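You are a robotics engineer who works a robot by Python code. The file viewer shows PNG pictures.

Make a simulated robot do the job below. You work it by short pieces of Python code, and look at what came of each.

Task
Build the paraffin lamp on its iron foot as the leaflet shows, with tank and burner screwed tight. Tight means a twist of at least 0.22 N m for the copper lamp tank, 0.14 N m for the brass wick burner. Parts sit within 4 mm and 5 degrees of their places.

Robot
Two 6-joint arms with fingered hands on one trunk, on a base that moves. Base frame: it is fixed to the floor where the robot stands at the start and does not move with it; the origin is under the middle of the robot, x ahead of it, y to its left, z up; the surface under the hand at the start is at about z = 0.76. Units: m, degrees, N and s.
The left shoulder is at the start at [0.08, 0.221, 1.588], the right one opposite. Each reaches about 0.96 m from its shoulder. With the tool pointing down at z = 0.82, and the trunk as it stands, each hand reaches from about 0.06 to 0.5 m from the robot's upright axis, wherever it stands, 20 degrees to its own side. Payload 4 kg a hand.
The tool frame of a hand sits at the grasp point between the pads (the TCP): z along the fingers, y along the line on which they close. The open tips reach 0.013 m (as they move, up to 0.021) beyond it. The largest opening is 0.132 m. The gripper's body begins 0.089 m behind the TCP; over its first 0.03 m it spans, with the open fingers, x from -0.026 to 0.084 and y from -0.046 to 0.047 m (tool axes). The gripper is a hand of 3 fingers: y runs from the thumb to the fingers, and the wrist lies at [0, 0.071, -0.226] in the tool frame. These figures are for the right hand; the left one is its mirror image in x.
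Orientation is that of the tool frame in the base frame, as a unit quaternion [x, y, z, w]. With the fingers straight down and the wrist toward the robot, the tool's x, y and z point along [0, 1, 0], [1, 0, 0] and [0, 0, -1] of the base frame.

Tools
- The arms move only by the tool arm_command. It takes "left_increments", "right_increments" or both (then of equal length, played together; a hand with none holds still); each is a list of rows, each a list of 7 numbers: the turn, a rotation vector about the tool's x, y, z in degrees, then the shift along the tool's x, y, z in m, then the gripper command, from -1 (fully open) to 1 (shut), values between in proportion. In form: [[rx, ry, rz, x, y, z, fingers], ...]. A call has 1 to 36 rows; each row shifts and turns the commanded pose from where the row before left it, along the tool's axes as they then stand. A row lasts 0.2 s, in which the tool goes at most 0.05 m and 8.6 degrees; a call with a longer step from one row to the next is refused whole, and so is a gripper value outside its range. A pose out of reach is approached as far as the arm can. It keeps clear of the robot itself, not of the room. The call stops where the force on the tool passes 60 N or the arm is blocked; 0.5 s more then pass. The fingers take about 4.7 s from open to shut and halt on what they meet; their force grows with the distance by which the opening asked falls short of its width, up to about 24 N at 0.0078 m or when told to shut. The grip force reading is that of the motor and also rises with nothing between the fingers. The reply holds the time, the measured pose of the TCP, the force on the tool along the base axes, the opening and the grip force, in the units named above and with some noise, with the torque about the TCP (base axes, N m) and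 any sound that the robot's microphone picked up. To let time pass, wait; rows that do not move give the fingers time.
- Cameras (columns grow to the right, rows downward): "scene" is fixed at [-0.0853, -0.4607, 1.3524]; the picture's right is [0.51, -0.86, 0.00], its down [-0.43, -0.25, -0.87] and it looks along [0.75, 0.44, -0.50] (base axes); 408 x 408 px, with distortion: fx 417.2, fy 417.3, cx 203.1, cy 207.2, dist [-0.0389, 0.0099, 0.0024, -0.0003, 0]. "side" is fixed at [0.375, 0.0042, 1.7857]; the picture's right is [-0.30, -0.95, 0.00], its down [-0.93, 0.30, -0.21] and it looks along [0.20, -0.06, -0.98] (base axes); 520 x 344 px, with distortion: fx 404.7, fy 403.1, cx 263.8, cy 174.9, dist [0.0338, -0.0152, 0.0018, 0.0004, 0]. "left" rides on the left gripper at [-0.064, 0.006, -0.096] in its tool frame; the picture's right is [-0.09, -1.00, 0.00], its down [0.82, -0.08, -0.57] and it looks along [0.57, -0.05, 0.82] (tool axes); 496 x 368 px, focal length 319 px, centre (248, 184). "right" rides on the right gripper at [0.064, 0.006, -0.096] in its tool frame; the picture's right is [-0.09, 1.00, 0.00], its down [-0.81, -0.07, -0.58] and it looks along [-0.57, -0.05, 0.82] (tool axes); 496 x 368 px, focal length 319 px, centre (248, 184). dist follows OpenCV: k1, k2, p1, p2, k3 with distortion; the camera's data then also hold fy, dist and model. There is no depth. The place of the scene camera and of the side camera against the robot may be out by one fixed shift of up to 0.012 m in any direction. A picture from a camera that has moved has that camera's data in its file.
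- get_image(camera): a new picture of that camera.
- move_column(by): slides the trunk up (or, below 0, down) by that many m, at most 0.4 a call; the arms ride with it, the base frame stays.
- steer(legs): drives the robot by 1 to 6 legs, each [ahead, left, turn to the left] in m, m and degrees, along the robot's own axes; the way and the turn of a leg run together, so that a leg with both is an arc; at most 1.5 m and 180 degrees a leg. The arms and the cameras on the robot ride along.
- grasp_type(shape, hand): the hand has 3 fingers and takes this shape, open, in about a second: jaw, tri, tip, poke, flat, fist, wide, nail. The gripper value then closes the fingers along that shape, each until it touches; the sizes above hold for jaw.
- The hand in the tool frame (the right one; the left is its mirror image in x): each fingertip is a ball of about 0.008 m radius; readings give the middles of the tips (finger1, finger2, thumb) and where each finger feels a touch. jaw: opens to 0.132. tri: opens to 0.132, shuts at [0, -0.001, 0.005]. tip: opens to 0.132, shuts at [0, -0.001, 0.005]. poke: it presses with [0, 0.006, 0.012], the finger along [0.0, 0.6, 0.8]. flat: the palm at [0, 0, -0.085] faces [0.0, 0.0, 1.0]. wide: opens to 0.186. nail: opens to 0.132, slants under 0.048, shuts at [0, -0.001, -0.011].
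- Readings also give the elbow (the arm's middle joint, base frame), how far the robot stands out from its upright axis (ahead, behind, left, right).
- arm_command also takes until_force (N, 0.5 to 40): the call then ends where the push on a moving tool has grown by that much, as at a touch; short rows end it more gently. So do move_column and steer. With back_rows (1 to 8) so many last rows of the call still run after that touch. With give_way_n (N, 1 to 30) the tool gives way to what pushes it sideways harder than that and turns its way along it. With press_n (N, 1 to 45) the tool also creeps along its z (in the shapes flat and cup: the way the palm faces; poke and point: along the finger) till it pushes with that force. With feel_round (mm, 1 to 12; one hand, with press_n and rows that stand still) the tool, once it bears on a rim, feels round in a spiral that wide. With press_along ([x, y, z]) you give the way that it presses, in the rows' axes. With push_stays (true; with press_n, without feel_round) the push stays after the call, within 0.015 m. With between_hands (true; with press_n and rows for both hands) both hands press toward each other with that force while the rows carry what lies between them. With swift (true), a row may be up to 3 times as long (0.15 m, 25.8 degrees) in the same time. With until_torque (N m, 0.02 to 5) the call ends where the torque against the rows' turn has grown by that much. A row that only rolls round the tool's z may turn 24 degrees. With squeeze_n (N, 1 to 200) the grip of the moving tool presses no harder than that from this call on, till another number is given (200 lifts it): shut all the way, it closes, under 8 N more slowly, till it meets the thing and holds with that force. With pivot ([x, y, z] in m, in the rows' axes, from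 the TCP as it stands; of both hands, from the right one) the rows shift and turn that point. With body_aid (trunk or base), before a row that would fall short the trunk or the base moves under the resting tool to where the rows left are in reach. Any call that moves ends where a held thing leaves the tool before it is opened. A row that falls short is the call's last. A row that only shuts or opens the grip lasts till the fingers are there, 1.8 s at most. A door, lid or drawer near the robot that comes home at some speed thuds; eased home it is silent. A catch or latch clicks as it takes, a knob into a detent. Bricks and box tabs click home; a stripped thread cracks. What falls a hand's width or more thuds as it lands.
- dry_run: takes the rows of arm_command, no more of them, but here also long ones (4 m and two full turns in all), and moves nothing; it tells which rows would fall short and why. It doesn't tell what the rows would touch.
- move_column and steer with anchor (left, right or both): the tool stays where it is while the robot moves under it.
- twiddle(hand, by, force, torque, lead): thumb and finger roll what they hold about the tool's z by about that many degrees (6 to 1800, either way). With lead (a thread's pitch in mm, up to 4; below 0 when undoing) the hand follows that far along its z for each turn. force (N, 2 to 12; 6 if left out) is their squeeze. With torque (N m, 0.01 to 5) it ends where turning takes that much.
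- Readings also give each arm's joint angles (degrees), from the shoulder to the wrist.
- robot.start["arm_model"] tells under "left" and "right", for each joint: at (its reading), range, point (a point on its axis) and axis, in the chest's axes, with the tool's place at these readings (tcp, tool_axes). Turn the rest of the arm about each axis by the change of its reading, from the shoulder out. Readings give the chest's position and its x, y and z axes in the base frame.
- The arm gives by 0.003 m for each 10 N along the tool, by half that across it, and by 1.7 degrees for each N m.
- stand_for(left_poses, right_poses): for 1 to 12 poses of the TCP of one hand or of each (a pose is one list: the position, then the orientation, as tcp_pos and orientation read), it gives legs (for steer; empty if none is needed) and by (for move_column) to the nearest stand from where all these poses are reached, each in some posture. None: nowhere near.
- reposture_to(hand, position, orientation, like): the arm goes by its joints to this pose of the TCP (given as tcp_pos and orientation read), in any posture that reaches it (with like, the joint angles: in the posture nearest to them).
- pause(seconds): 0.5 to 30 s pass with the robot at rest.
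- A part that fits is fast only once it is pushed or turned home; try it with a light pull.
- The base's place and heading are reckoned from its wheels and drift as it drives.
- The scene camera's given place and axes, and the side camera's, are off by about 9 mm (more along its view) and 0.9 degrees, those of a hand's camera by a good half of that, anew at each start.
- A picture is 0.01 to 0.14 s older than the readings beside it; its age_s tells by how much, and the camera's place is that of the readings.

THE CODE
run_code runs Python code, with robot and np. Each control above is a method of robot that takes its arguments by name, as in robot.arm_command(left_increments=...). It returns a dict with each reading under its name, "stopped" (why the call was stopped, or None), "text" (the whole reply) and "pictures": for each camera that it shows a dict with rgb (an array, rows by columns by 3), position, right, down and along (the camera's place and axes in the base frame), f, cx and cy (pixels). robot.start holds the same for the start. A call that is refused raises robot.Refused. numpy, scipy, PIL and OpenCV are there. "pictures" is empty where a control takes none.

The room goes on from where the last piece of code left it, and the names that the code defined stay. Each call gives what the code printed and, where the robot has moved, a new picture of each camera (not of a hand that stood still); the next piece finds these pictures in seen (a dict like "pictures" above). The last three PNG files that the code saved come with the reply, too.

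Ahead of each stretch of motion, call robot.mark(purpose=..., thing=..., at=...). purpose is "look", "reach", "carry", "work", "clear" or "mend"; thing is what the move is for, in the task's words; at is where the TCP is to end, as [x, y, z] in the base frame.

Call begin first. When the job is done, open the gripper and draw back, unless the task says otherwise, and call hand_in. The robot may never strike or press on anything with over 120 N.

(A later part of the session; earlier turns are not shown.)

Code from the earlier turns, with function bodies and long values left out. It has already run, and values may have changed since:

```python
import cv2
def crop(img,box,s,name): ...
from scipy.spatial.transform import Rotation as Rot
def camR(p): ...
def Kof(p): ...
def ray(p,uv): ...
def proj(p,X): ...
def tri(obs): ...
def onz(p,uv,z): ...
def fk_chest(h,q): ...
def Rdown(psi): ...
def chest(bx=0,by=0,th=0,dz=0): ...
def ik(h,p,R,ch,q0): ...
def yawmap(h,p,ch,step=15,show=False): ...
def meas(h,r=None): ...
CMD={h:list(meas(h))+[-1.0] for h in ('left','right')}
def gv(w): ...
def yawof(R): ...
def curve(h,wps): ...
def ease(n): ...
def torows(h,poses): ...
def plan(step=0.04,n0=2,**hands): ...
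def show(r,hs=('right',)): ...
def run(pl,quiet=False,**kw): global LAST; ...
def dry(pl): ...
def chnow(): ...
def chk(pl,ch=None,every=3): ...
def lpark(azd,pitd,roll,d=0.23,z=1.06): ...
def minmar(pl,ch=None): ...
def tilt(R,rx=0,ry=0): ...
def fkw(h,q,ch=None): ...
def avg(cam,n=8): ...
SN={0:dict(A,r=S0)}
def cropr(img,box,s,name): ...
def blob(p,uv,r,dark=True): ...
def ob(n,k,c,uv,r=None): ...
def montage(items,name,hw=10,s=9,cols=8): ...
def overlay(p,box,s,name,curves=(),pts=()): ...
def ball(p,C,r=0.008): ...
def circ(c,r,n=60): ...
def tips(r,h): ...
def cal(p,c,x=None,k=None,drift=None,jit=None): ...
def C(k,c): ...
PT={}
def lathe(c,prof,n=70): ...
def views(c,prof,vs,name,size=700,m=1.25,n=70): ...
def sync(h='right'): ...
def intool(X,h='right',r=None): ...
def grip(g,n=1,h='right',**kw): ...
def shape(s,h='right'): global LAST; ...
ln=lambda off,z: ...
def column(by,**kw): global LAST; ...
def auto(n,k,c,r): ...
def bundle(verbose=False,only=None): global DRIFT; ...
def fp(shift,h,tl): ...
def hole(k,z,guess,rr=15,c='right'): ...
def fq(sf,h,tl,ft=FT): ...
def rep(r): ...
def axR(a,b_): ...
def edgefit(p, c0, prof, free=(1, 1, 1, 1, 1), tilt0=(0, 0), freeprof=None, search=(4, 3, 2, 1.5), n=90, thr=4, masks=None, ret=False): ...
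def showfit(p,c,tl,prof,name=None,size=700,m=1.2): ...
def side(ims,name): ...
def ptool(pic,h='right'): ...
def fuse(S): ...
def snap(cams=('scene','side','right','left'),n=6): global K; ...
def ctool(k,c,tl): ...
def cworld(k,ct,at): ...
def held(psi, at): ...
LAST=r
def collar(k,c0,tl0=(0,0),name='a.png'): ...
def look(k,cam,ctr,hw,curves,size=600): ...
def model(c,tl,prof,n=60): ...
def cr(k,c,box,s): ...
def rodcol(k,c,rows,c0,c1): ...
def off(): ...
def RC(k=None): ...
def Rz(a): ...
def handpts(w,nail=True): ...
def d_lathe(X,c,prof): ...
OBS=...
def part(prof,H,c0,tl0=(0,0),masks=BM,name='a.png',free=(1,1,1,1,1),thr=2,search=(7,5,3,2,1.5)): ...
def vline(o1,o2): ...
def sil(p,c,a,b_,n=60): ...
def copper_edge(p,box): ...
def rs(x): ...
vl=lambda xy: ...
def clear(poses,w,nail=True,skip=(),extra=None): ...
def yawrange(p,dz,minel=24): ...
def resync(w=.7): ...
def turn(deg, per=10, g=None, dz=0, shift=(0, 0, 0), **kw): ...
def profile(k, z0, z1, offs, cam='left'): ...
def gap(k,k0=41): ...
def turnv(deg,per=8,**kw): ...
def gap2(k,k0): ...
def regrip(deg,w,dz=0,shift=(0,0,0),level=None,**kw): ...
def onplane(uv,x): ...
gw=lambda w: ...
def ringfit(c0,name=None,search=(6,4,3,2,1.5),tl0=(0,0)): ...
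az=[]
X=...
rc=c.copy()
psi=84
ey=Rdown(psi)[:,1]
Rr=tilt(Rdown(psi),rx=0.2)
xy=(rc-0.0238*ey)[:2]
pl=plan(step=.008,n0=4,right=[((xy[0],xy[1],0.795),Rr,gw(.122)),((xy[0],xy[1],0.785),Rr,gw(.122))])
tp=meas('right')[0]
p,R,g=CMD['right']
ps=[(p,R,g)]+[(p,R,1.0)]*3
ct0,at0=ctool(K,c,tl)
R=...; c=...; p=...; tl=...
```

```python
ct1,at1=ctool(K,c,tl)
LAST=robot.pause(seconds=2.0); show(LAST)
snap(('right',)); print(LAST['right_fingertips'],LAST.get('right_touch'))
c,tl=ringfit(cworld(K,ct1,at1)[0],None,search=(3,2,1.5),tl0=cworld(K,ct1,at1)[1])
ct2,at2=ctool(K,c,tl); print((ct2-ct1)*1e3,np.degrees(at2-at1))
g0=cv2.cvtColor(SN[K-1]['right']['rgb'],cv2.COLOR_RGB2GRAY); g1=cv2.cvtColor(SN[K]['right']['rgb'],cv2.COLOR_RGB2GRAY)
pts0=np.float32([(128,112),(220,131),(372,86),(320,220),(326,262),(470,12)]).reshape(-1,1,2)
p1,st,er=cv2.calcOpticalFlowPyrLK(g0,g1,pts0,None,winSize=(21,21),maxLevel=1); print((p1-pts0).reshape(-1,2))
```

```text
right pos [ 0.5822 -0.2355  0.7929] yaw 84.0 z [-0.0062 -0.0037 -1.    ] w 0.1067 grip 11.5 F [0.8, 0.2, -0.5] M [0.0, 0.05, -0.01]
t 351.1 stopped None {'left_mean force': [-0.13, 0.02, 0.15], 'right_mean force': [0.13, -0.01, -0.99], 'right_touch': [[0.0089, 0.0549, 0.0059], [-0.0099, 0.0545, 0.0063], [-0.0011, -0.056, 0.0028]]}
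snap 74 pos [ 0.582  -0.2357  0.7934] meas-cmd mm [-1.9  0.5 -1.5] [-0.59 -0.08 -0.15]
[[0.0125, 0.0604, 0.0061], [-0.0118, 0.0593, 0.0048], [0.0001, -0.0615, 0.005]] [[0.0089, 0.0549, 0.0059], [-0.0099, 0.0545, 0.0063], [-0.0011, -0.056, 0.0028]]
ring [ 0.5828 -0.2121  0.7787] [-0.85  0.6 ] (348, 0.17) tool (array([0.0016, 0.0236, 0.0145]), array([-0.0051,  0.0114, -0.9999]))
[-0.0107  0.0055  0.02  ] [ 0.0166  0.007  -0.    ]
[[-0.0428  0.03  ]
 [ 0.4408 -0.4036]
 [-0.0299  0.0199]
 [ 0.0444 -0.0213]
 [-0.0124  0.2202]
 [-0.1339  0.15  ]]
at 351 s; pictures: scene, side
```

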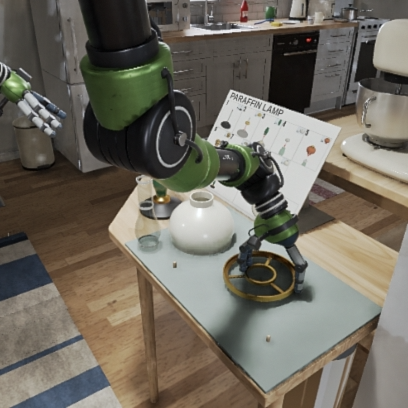

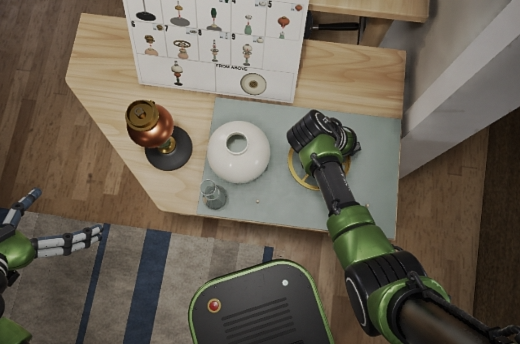

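```python
c_,tl_,pr,q=edgefit(RC(65),np.array([0.7338,0.1498,1.0275]),[(0.0047,0),(0.027,-0.0069),(0.0335,-0.021)],free=(1,1,0,0,0),freeprof=[(1,0),(1,1),(1,1)],masks=[None,(-1.1,0.2),(-0.3,1.1)],thr=3,search=(4,3,2,1.5)); print('burner',c_,pr,q)
showfit(RC(65),c_,tl_,pr,'c.png',700)
LA=c_[:2].copy()
resync()
psi=112; Rr=held(psi,at2)
def tcp_for(cw,R,ct): return np.array(cw)-R@ct
ex=np.array([np.r_[ct2+[.08*np.cos(a),.08*np.sin(a),-.005],.006] for a in np.linspace(0,6.28,36)]+[np.r_[ct2+[.05*np.cos(a),.05*np.sin(a),-.002],.003] for a in np.linspace(0,6.28,24)])
wps=[((0.588,-0.205,0.87),held(90,at2)),((0.635,-0.10,0.99),held(104,at2)),((0.70,0.06,1.045),Rr),((LA[0],LA[1]-0.002,1.045),Rr),((LA[0],LA[1],1.030),Rr)]
pl=plan(step=.023,right=[(tcp_for(w,R,ct2),R,1.0) for w,R in wps]); print(minmar(pl),clear(pl[0]['right'],.107,nail=False,extra=ex))
t=robot.dry_run(right_increments=pl[1]['right'])['text']; print(t)
if t.startswith('every'):
    r=run(pl); snap(); print(LAST['right_fingertips'],LAST.get('right_touch'))
    cw,tw=cworld(K,ct2,at2); c,tl=ringfit(cw,None,search=(3,2,1.5),tl0=tw)
    cur=model(c,tl,[(0.029,0.008),(0.029,0)])+model(np.r_[LA,1.0275],(0,0),pr)
    side([look(K,'right',c,0.06,cur,900),look(K,'left',c,0.10,cur,900)],'a.png')
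```

```text
burner [0.7343 0.1496 1.0275] [[ 0.0045  0.    ]
 [ 0.0276 -0.0078]
 [ 0.034  -0.0233]] (189, 0.21)
[('right', 31, np.float64(8.1), np.float64(0.0001), array([ -34.,   37.,    0.,   58.,  -40., -102.,  -84.]))] {'shade': 42, 'chim': 84, 'lamp': 13, 'leaflet': 72, 'wall': 115}
every row is in reach
right fingertips at the last pose, as now bent (base frame): [[0.71, 0.18, 1.038], [0.732, 0.189, 1.039], [0.767, 0.072, 1.038]]
right pos [0.7428 0.1289 1.0425] yaw 111.7 z [ 0.0028  0.0066 -1.    ] w 0.1067 grip 12.0 F [0.6, 0.4, -1.0] M [-0.06, -0.01, 0.0]
t 357.9 stopped None {'right_touch': [[0.0102, 0.0552, 0.0059], [-0.009, 0.0553, 0.0055], [-0.0005, -0.0558, 0.0033]], "right joints allow a turn about the tool's z of": [40.0, -80.0]}
snap 75 pos [0.7434 0.1292 1.043 ] meas-cmd mm [-1.2  1.1 -1.3] [-0.26 -0.16 -0.3 ]
[[0.0125, 0.0604, 0.0061], [-0.0118, 0.0593, 0.0048], [0.0001, -0.0615, 0.005]] [[0.0102, 0.0552, 0.0059], [-0.009, 0.0553, 0.0055], [-0.0005, -0.0558, 0.0033]]
ring [0.7334 0.1508 1.0282] [-0.42 -0.54] (327, 0.29) tool (array([0.0014, 0.0236, 0.0149]), array([ 0.0001,  0.0165, -0.9999]))
at 358 s; pictures: scene, right, side, c.png, a.png
```

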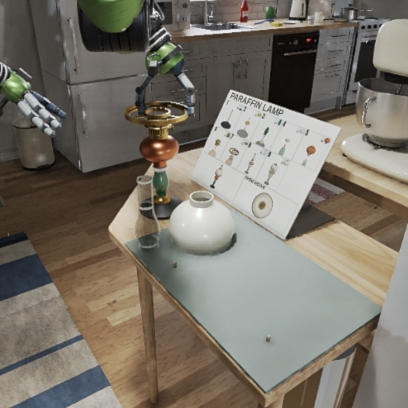

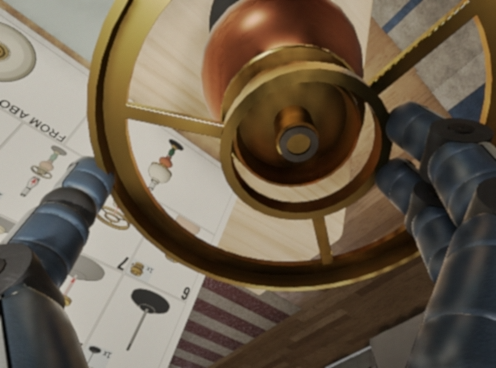

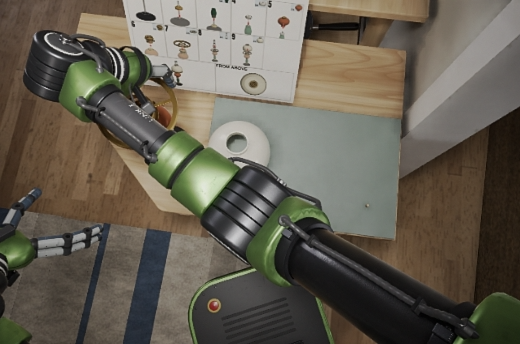

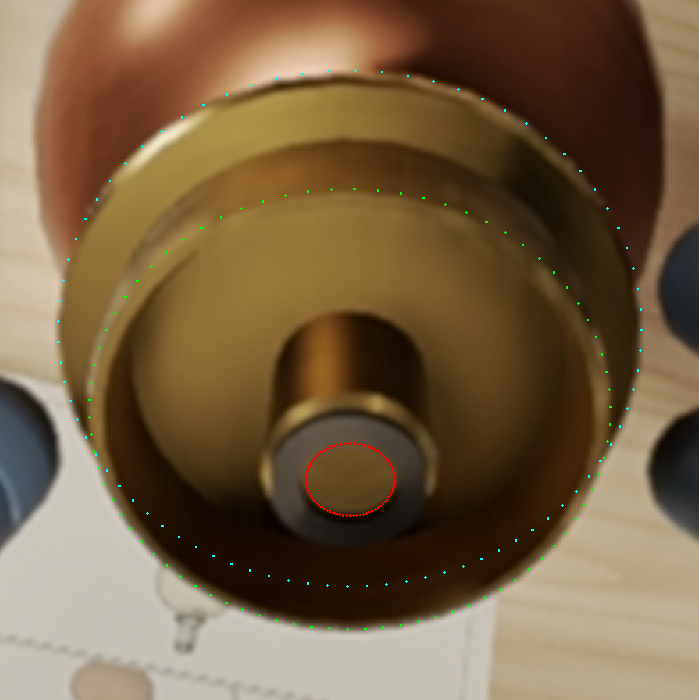

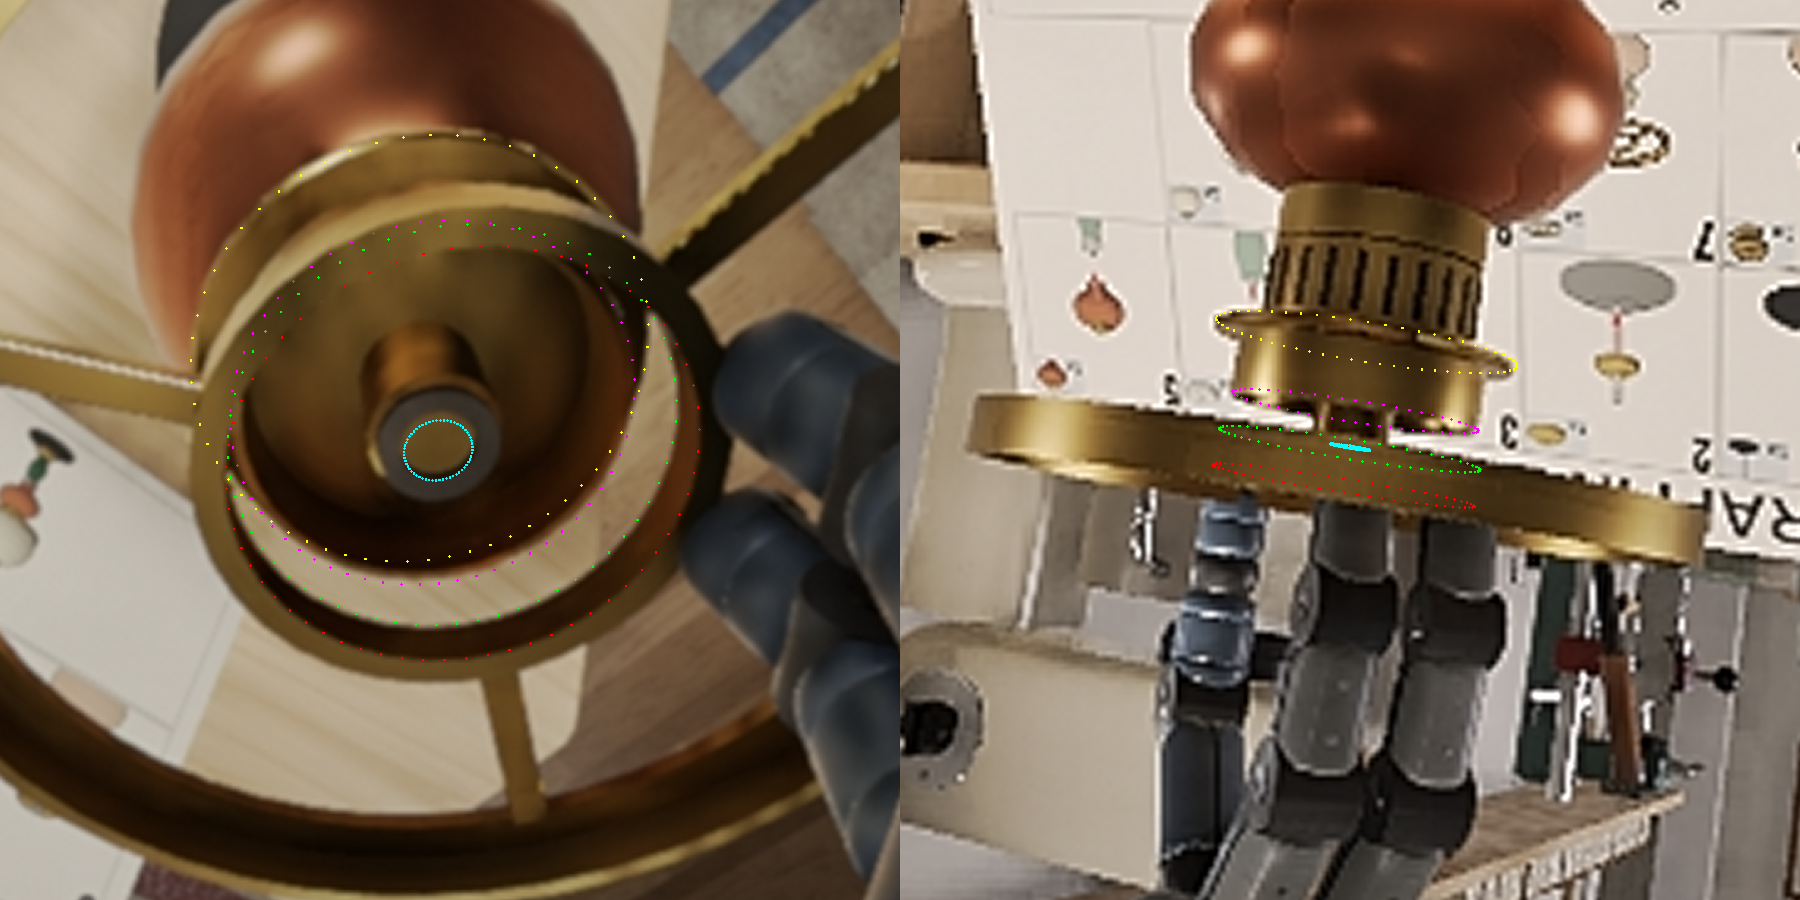

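```python
BP3=[(0.0045,0),(0.0276,-0.0078),(0.034,-0.0233)]
for fr in [(1,1,0,0,0),(1,1,1,0,0)]:
    b,_,_,q=edgefit(RC(),np.array([0.7334,0.1492,1.0275]),BP3,free=fr,masks=[None,(-1.1,0.1),(0.2,1.1)],thr=3,search=(4,3,2,1.5)); print('burner',b,q,'ring-burner',(c-b)*1e3)
# left camera: ends of ring and gallery
pL=C(K,'left'); u0=proj(pL,c)[0]; hw=0.10*pL['f']/np.linalg.norm(c-pL['position'])
def ray(p,uv):
    d=p['along']+p['right']*(uv[0]-p['cx'])/p['f']+p['down']*(uv[1]-p['cy'])/p['f']; return d/np.linalg.norm(d)
def azi(uv): d=ray(pL,u0+(np.array(uv)-[1350,450])/450*hw); return np.arctan2(d[1],d[0])
D=np.linalg.norm((c-pL['position'])[:2]); print(pL['position'],D)
for n,a,b_ in [('ring',(972,412),(1703,535)),('gallery',(1236,370),(1481,408)),('flange',(1215,319),(1516,366))]:
    A,B=azi(a),azi(b_); print(n,'az',np.degrees((A+B)/2),'lat mm',(A+B)/2*D*1e3,'r',D*np.sin(abs(A-B)/2))
cur=model(c,tl,[(0.08,0.0115),(0.08,0)],120)+model(b,(0,0),BP3)
look(K,'left',c,0.09,cur,1600).crop((0,400,1600,1100)).save('b.png')
```

```text
burner [0.7332 0.149  1.0275] (164, 0.21) ring-burner [0.1567 1.7423 0.7123]
burner [0.7335 0.1493 1.0269] (166, 0.19) ring-burner [-0.1093  1.5128  1.3179]
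[0.5032 0.4131 1.0501] 0.34902661421191666
ring az -48.93516395254826 lat mm -298.09655676930197 r 0.07921081750863974
gallery az -48.78001926730874 lat mm -297.1514675382573 r 0.027407095125914802
flange az -48.793594785326505 lat mm -297.23416502715054 r 0.03381186737940224
at 358 s; pictures: b.png
```

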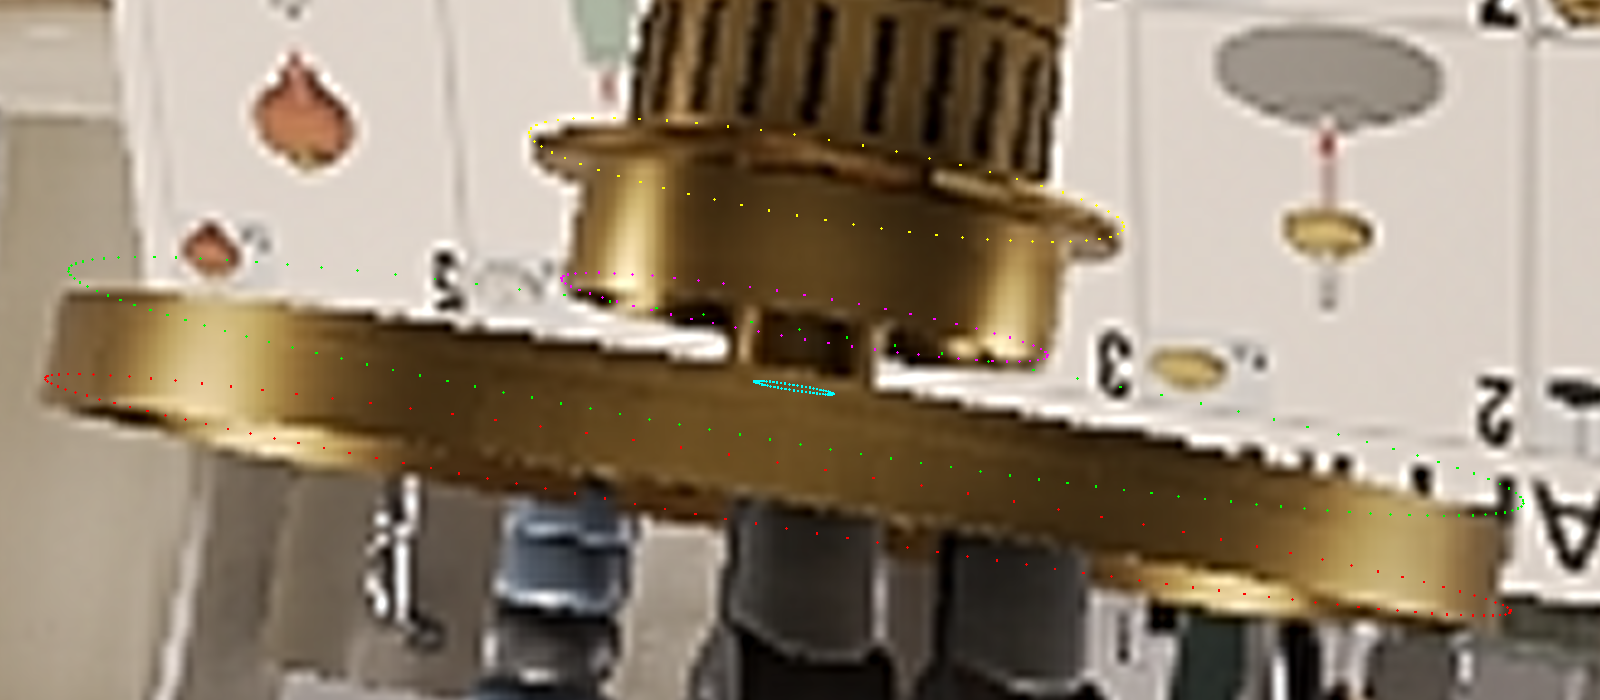

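```python
p,R,_=CMD['right']
ct3,at3=ctool(K,c,tl)
d=np.array([0.0009,-0.0009,0])
R2=Rot.from_rotvec(np.r_[-0.6*np.array(tl),0]).as_matrix()@R
p2=p+R@ct3-R2@ct3+d
ps=[(p2+[0,0,-z],R2,1.0) for z in np.arange(0.002,0.0295,0.002)]
r=run(({'right':ps},{'right':torows('right',ps)}),until_force=3.5)
snap(); print(LAST['right_fingertips'],LAST.get('right_touch'))
cw,tw=cworld(K,ct3,at3); c,tl=ringfit(cw,None,search=(3,2,1.5),tl0=tw)
side([look(K,'right',c,0.06,[],900),look(K,'left',c,0.10,[],900)],'c.png')
```

```text
right pos [0.7439 0.1271 1.0189] yaw 111.9 z [ 0.0013  0.0145 -0.9999] w 0.1067 grip 12.1 F [1.3, 0.1, 0.5] M [-0.01, -0.01, -0.01]
t 361.4 stopped stopped in row 14 (right hand): the force on the tool changed by as much as was asked; the commanded pose now lies on the row's line, as far along as the tool got {'right_touch': [[0.0091, 0.0552, 0.0057], [-0.0092, 0.0551, 0.0064], [-0.0007, -0.0561, 0.0027]], "right joints allow a turn about the tool's z of": [50.0, -80.0], 'stopped in row 14 (right hand)': "the force on the tool changed by as much as was asked; the commanded pose now lies on the row's line, as far along as the tool got"}
snap 76 pos [0.7447 0.1281 1.0188] meas-cmd mm [ 0.8  1.  -0.1] [ 0.09  0.01 -0.11]
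[[0.0125, 0.0604, 0.0061], [-0.0118, 0.0593, 0.0048], [0.0001, -0.0615, 0.005]] [[0.0091, 0.0552, 0.0057], [-0.0092, 0.0551, 0.0064], [-0.0007, -0.0561, 0.0027]]
ring [0.7348 0.1496 1.0045] [ 0.22 -0.15] (287, 0.35) tool (array([0.0013, 0.0234, 0.0147]), array([-0.0031,  0.0119, -0.9999]))
at 361 s; pictures: scene, right, side, c.png
```

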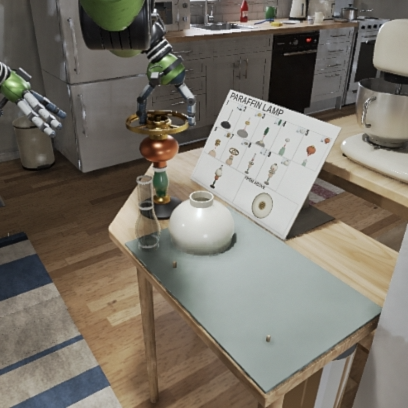

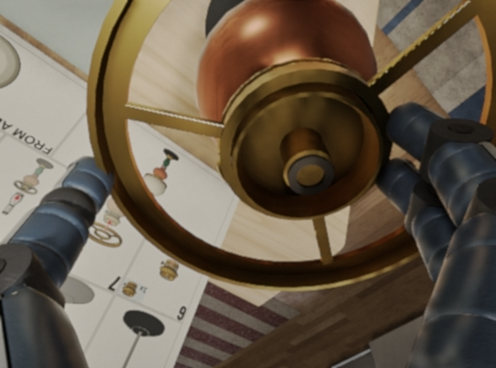

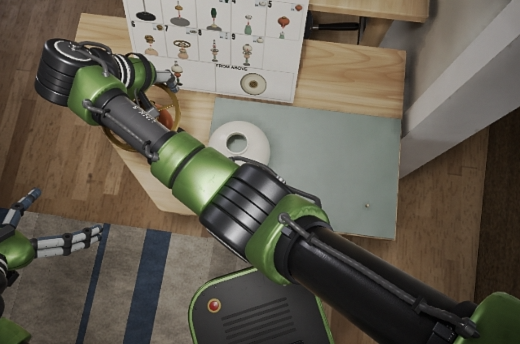

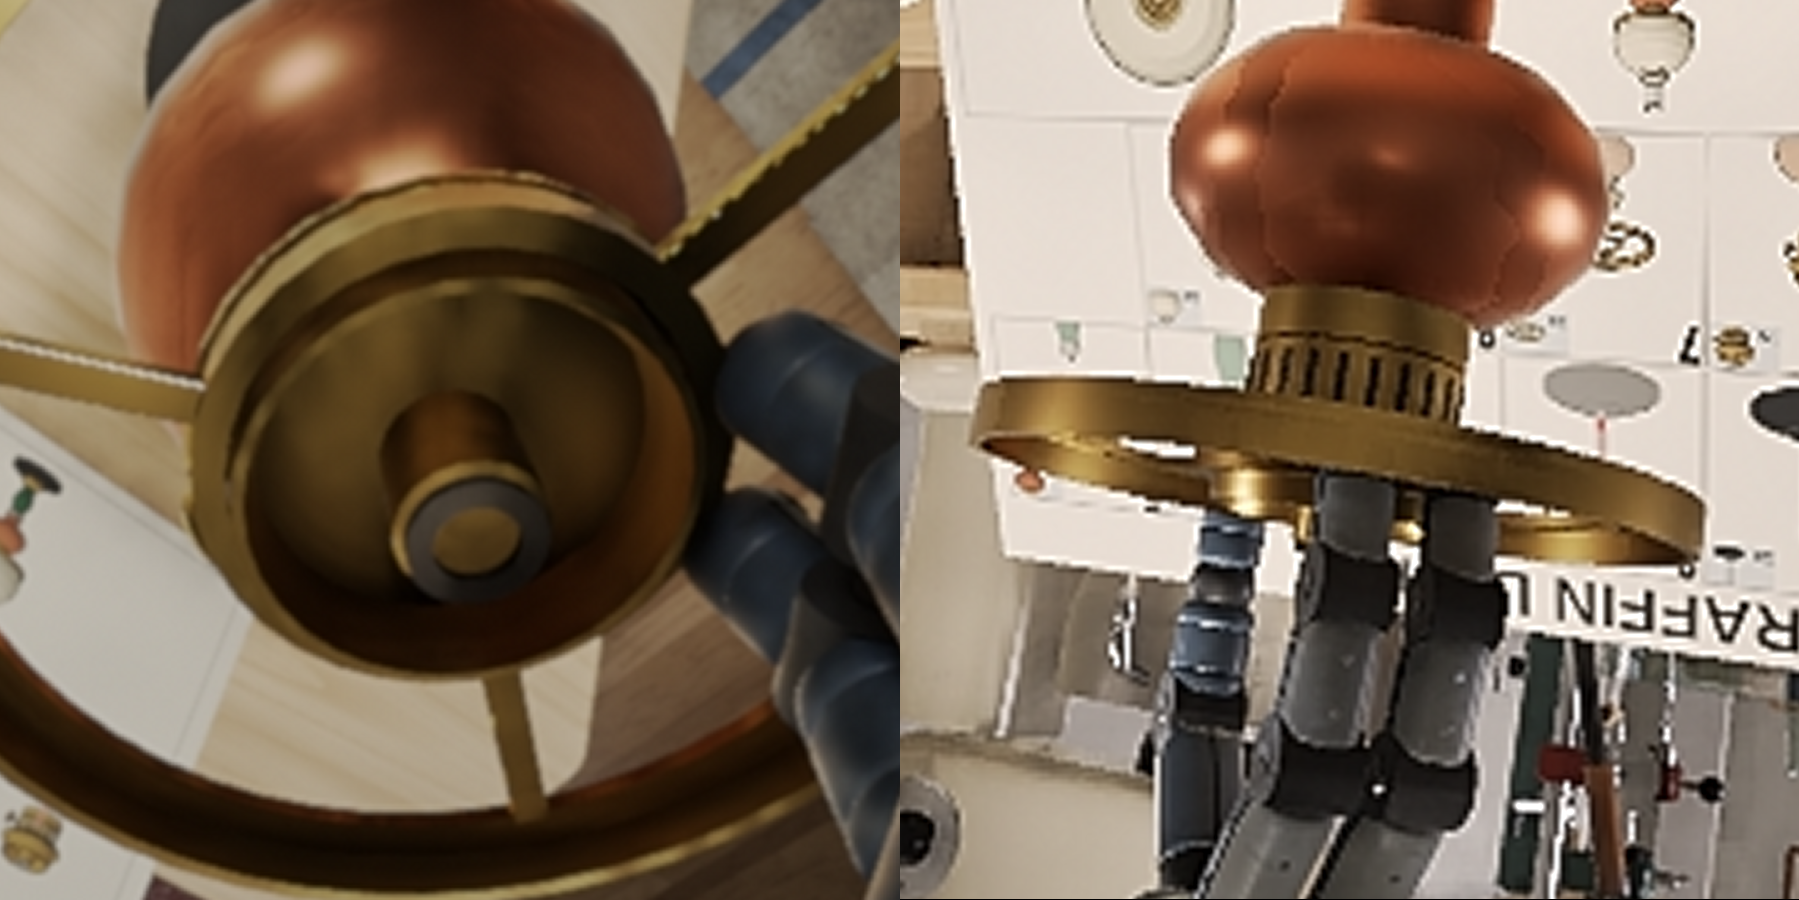

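```python
robot.mark(purpose='clear',thing='brass shade ring',at=[0.744,0.128,1.055])
r=grip(gw(.121),1); sync()
p0=CMD['right'][0].copy(); ch=PT['chim'].copy()
OBS['ring']=(np.array([0.7343,0.1496]),[(0.080,1.004),(0.080,1.016)])
psi=128
pl=plan(step=.03,right=[(p0+[0,0,0.032],113,gw(.121)),((0.70,0.115,1.065),118,gw(.105)),((0.58,0.072,1.05),126,gw(.07)),((ch[0],ch[1],1.01),psi,gw(.062)),((ch[0],ch[1],0.968),psi,gw(.062))])
print(minmar(pl),clear(pl[0]['right'][3:],.12,nail=False),clear(pl[0]['right'][3:],.062,nail=False))
t=robot.dry_run(right_increments=pl[1]['right'])['text']; print(t)
if t.startswith('every') and not LAST.get('right_touch'):
    robot.mark(purpose='reach',thing='glass chimney',at=[float(ch[0]),float(ch[1]),0.90])
    r=run(pl); snap(); print(LAST['right_fingertips'],LAST.get('right_touch'))
    CP=[(0.018,0),(0.018,-0.0716),(0.03,-0.1366),(0.024,-0.1794)]
    cur=model(ch,(0,0),CP)
    side([overlay(RC(),(130,0,370,240),3.75,None,cur),look(K,'scene',ch+[0,0,-.08],0.12,cur,900)],'a.png')
    look(K,'left',np.r_[LA,1.01],0.10,[],900).save('b.png')
```

```text
right pos [0.7445 0.1291 1.0184] yaw 111.9 z [-0.0007  0.0141 -0.9999] w 0.1201 grip 0.1 F [0.2, 0.0, 0.4] M [0.02, 0.02, 0.0]
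t 363.4 stopped None {'left_mean force': [0.01, -0.08, -0.05], 'right_mean force': [-0.08, 0.06, -0.05], "right joints allow a turn about the tool's z of": [50.0, -80.0]}
[('right', 16, np.float64(5.0), np.float64(0.0), array([-42.,   3.,   0.,  96., -41., -99., -93.]))] {'shade': 79, 'chim': 41, 'lamp': 30, 'ring': 29, 'leaflet': 229, 'wall': 431} {'shade': 94, 'chim': 15, 'lamp': 20, 'ring': 28, 'leaflet': 248, 'wall': 453}
every row is in reach
right fingertips at the last pose, as now bent (base frame): [[0.51, 0.112, 0.964], [0.529, 0.127, 0.964], [0.605, 0.01, 0.965]]
right pos [0.5623 0.0658 0.9676] yaw 127.8 z [-0.0044  0.0006 -1.    ] w 0.0611 grip 0.0 F [0.1, -0.1, 0.6] M [-0.01, 0.01, 0.03]
t 367.1 stopped None {"right joints allow a turn about the tool's z of": [30.0, -70.0]}
snap 77 pos [0.5622 0.0663 0.9684] meas-cmd mm [ 0.4 -0.2  0.4] [ 0.07  0.18 -0.2 ]
[[0.0117, 0.0373, 0.0052], [-0.012, 0.0393, 0.0046], [-0.0003, -0.0398, 0.0045]] None
at 367 s; pictures: scene, right, side, a.png, b.png
```

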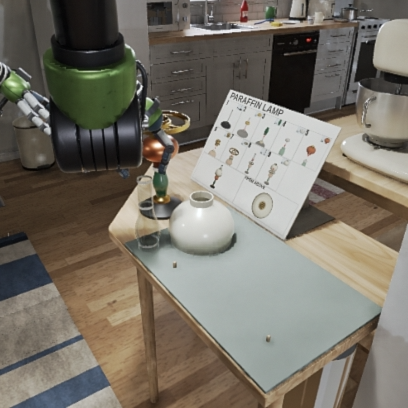

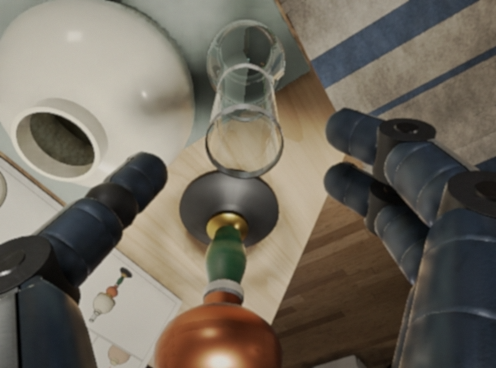

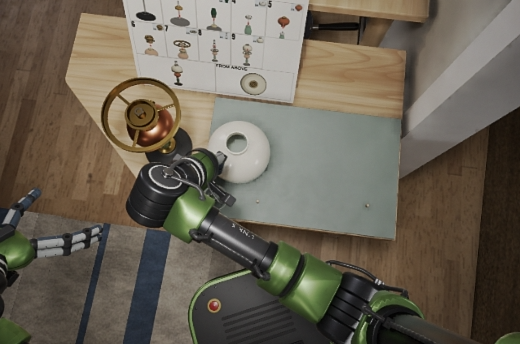

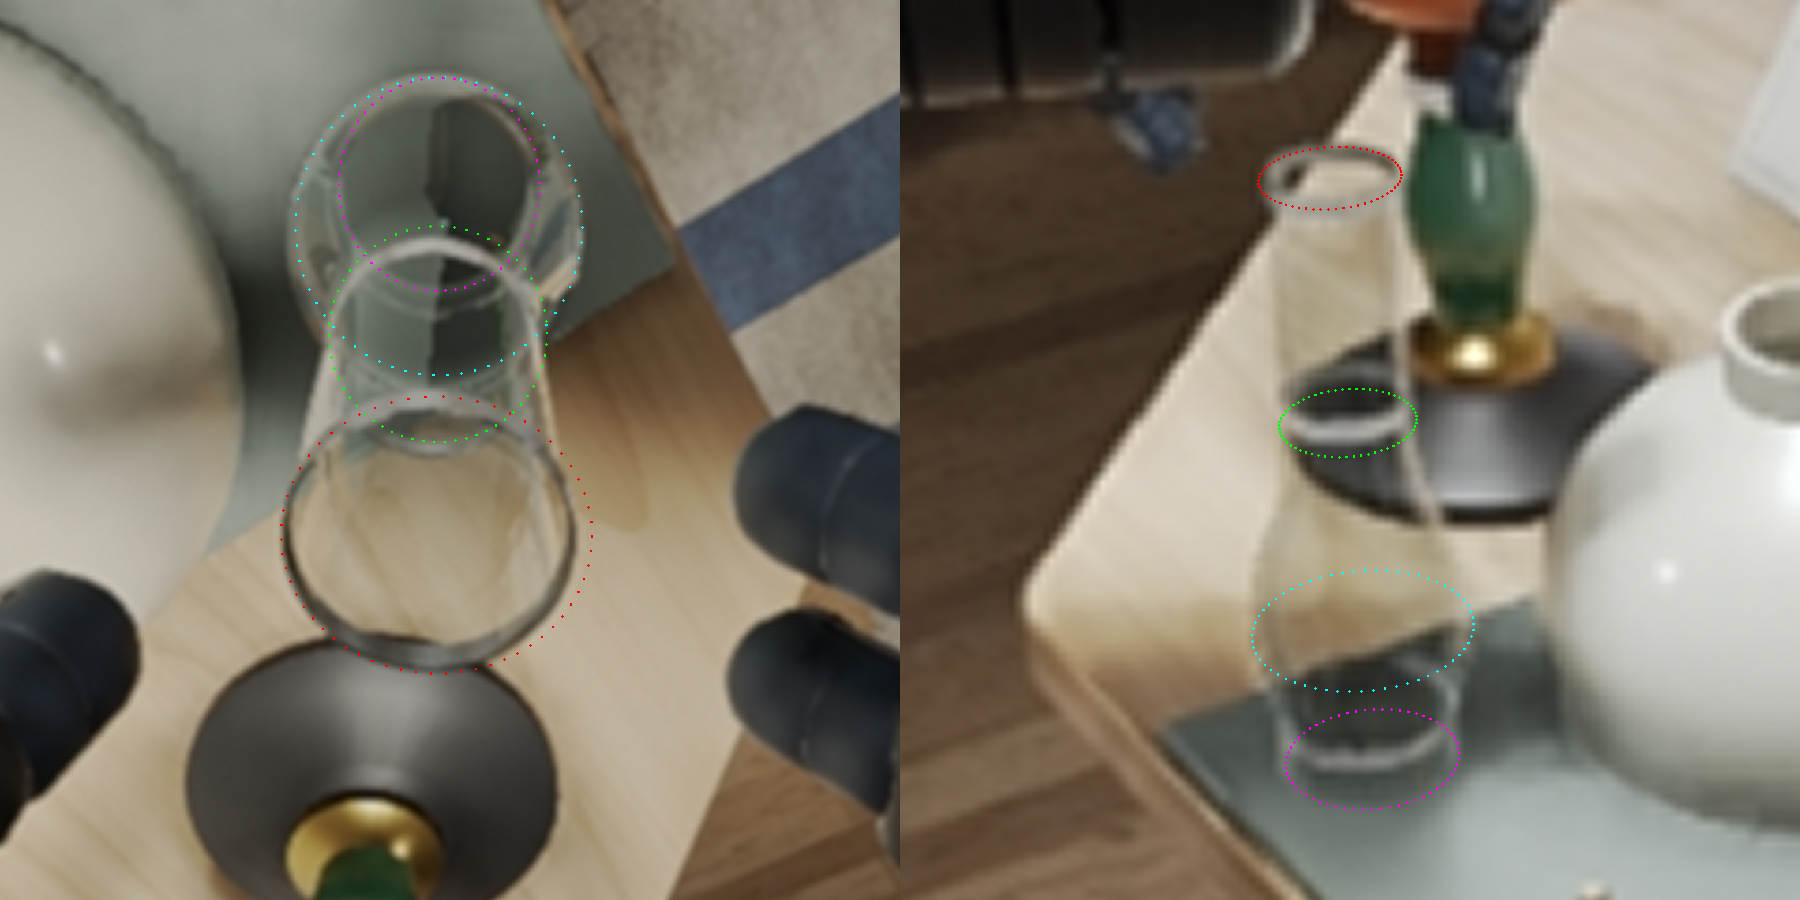

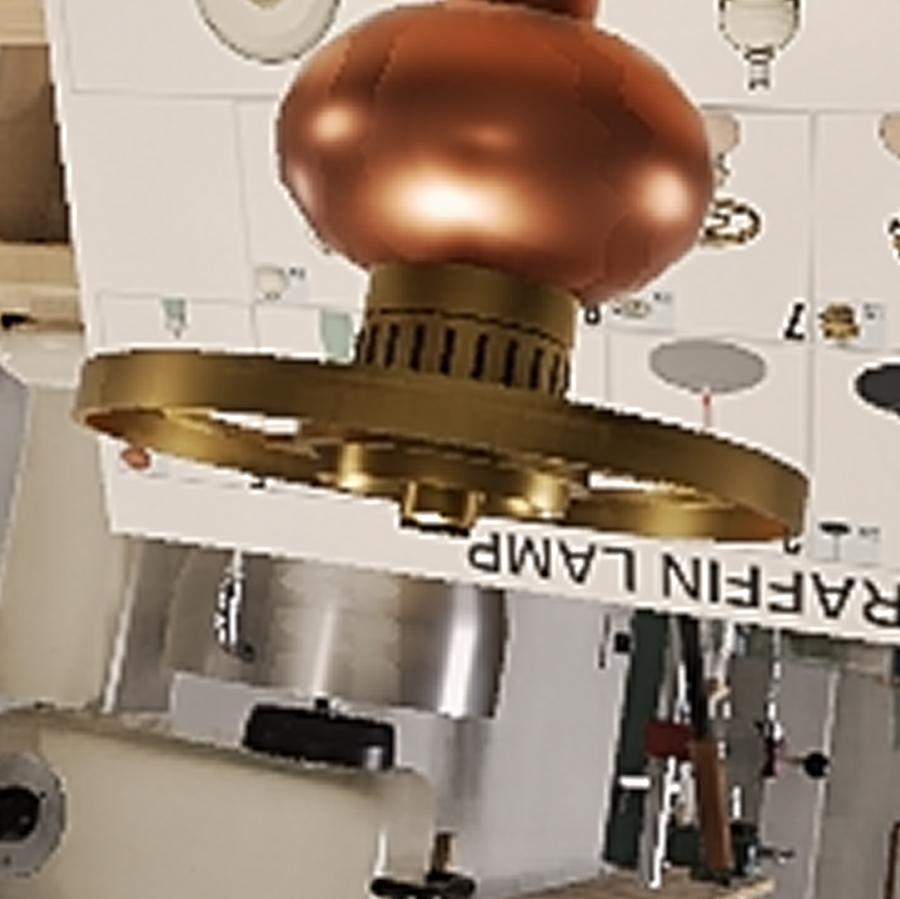

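```python
c,tl,pr,q=edgefit(RC(),ch+[0.0005,-0.0008,-0.0005],[(0.0172,0),(0.0305,-0.128)],free=(1,1,0,0,0),freeprof=[(1,0),(1,1)],masks=[(-1.1,.3),(0.1,.8)],thr=3,search=(2,1.5,1)); print(c,pr,q)
im=showfit(RC(),c,tl,pr,None,800)
ch=c.copy(); resync()
ey=Rdown(psi)[:,1]; xy=(ch-0.001*ey)[:2]
pl=plan(step=.016,right=[((xy[0],xy[1],0.897),psi,gw(.052))]); print(minmar(pl),clear(pl[0]['right'],.052,nail=False))
r=run(pl); snap(); print(LAST['right_fingertips'],LAST.get('right_touch'))
cur=model(ch,(0,0),[(0.0172,0),(0.0172,-0.054),(0.0172,-0.066),(0.0305,-0.128),(0.024,-0.179)])
side([im,overlay(RC(),(64,0,432,368),2.6,None,cur)],'c.png')
```

```text
[0.5628 0.0661 0.9461] [[ 0.0171  0.    ]
 [ 0.0306 -0.1338]] (68, 0.17)
[('right', 7, np.float64(16.2), np.float64(0.0), array([-42.,   4.,   0.,  83., -40., -90., -85.]))] {'shade': 45, 'chim': 5, 'lamp': 101, 'ring': 62, 'leaflet': 277, 'wall': 456}
right pos [0.5629 0.0643 0.8966] yaw 128.3 z [ 0.0001 -0.0063 -1.    ] w 0.0522 grip 0.0 F [0.7, -0.3, -0.1] M [0.02, -0.01, 0.03]
t 369.3 stopped None {"right joints allow a turn about the tool's z of": [50.0, -70.0]}
snap 78 pos [0.5641 0.0641 0.8972] meas-cmd mm [ 0.7 -1.2  0.2] [-0.32 -0.03  0.31]
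[[0.0123, 0.0342, 0.004], [-0.0132, 0.034, 0.0053], [-0.0001, -0.035, 0.0031]] None
at 369 s; pictures: scene, right, side, c.png
```

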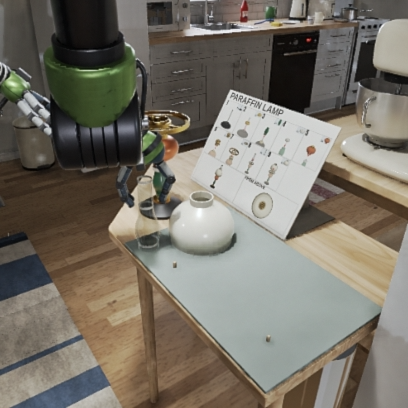

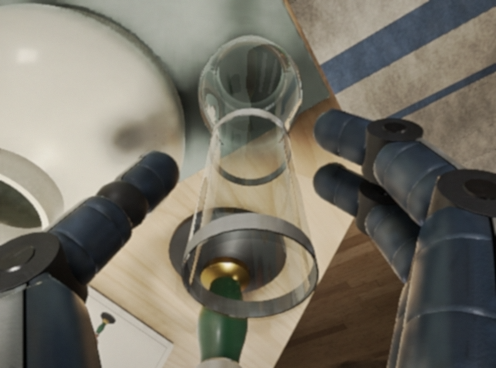

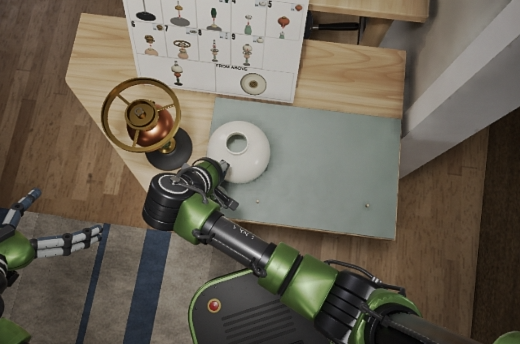

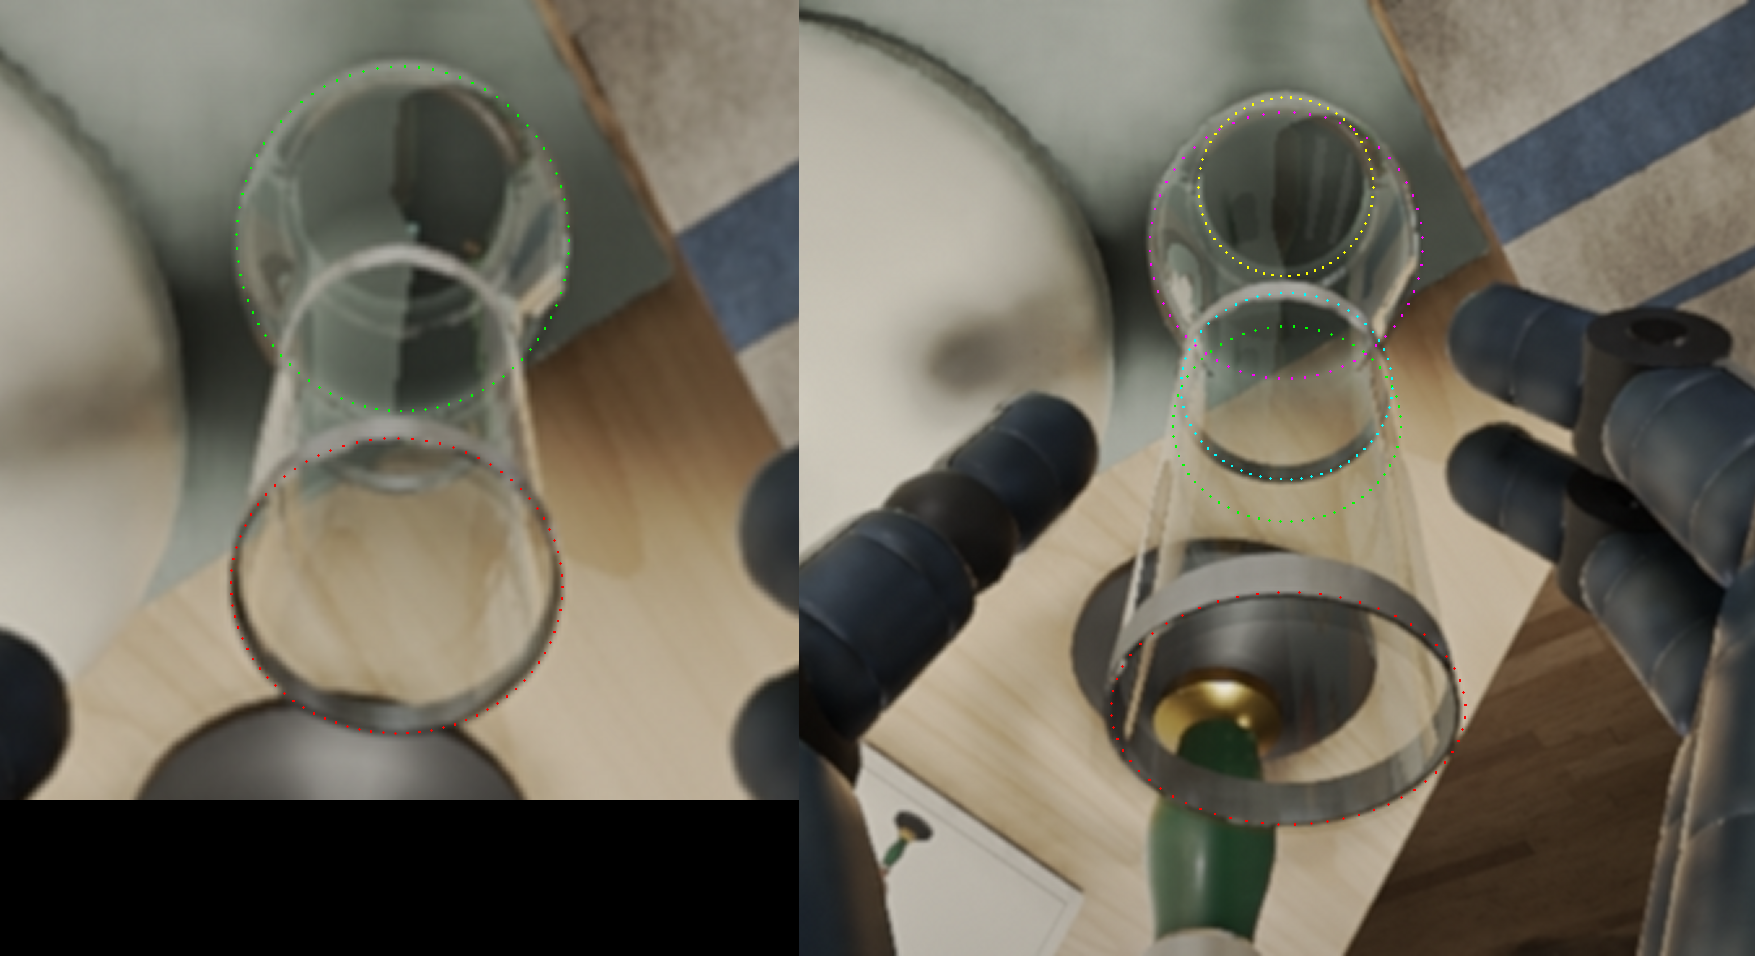

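```python
CPR=[(0.0171,0),(0.0171,-0.004),(0.0171,-0.066),(0.0171,-0.070)]; CM=[(-1.1,.1),(.3,1.1),(-1.1,-.1),(.2,1.1)]
c,tl,pr,q=edgefit(RC(),ch,CPR,free=(1,1,1,0,0),freeprof=[(0,0),(0,1),(0,1),(0,1)],masks=CM,thr=3,search=(3,2,1.5,1),n=140); print(c,pr,q)
CPR=[tuple(x) for x in pr]; HC=c[2]-0.7672
def chfit(c0,tl0=(0,0),name=None,search=(5,3,2,1.5,1)):
    c,tl,pr,q=edgefit(RC(),c0,CPR,tilt0=tl0,masks=CM,thr=3,search=search,n=140); B=c-axR(*tl)[:,2]*HC
    print('chimney top',c,'bottom',B,'tilt',np.degrees(tl).round(2),q,'tool',ctool(K,c,tl))
    if name: overlay(RC(),(64,0,432,368),2.6,name,model(c,tl,CPR+[(0.024,-HC)]))
    return c,tl,B
c,tl,B=chfit(c)
p,R,g=CMD['right']; p=p+R@[0,0.0006,0]
ps=[(p,R,gw(.046))]+[(p,R,1.0)]*2
r=run(({'right':ps},{'right':torows('right',ps)}),squeeze_n=9)
snap(); print(LAST['right_fingertips'],LAST.get('right_touch'))
c,tl,B=chfit(c,name='a.png'); ct0,at0=ctool(K,c,tl)
if LAST['right_grip_force']>7 and all(x is not None for x in LAST['right_touch']):
    robot.mark(purpose='carry',thing='glass chimney',at=[0.735,0.149,1.135])
    p,R,_=CMD['right']
    r=run(plan(step=.007,right=[(p+[0,0,.02],R,1.0)]))
    snap(); print(LAST['right_fingertips'],LAST.get('right_touch'))
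    c,tl,B=chfit(*cworld(K,ct0,at0),name='b.png')
```

```text
[0.5624 0.0652 0.947 ] [[ 0.0171  0.    ]
 [ 0.0171 -0.0051]
 [ 0.0171 -0.0642]
 [ 0.0171 -0.0699]] (238, 0.1)
chimney top [0.5624 0.0652 0.947 ] bottom [0.5624 0.0653 0.7672] tilt [0.03 0.02] (237, 0.1) tool (array([ 0.0008,  0.0017, -0.0498]), array([ 0.0031, -0.0053, -1.    ]))
right pos [0.5617 0.0658 0.8968] yaw 128.2 z [-0.0031 -0.0032 -1.    ] w 0.0288 grip 7.3 F [-0.3, -0.5, 0.2] M [0.0, 0.01, -0.02]
t 371.7 stopped None {'left_mean force': [-0.02, -0.16, 0.25], 'right_mean force': [0.35, 0.07, 0.32], 'right_touch': [[0.0078, 0.0177, 0.0041], [-0.0072, 0.017, 0.0043], [0.0001, -0.0158, 0.0038]], "right joints allow a turn about the tool's z of": [50.0, -70.0]}
snap 79 pos [0.5626 0.0658 0.8974] meas-cmd mm [-0.4 -0.   0.4] [-0.13  0.1   0.17]
[[0.0119, 0.0233, 0.0048], [-0.0119, 0.0209, 0.0049], [0.0004, -0.0221, 0.0045]] [[0.0078, 0.0177, 0.0041], [-0.0072, 0.017, 0.0043], [0.0001, -0.0158, 0.0038]]
chimney top [0.5612 0.0664 0.9475] bottom [0.5616 0.066  0.7677] tilt [-0.12 -0.13] (223, 0.17) tool (array([ 0.0009,  0.0013, -0.0501]), array([ 0.0033,  0.0023, -1.    ]))
right pos [0.5644 0.0658 0.9166] yaw 128.2 z [-0.0031 -0.0032 -1.    ] w 0.0287 grip 8.8 F [0.5, 0.6, -1.0] M [0.02, -0.02, 0.01]
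t 373.2 stopped None {'right_touch': [[0.0086, 0.0179, 0.0054], [-0.0079, 0.0172, 0.005], [-0.0005, -0.0157, 0.0039]], "right joints allow a turn about the tool's z of": [40.0, -70.0]}
snap 80 pos [0.5636 0.0655 0.9169] meas-cmd mm [ 0.6 -0.3 -0.1] [-0.11  0.12  0.2 ]
[[0.0119, 0.0233, 0.0048], [-0.0119, 0.0209, 0.0049], [0.0004, -0.0221, 0.0045]] [[0.0086, 0.0179, 0.0054], [-0.0079, 0.0172, 0.005], [-0.0005, -0.0157, 0.0039]]
chimney top [0.5616 0.0659 0.9669] bottom [0.564  0.0667 0.7871] tilt [ 0.23 -0.75] (211, 0.13) tool (array([ 0.0015,  0.0016, -0.05  ]), array([ 0.0158,  0.0047, -0.9999]))
at 373 s; pictures: scene, right, side, a.png, b.png
```

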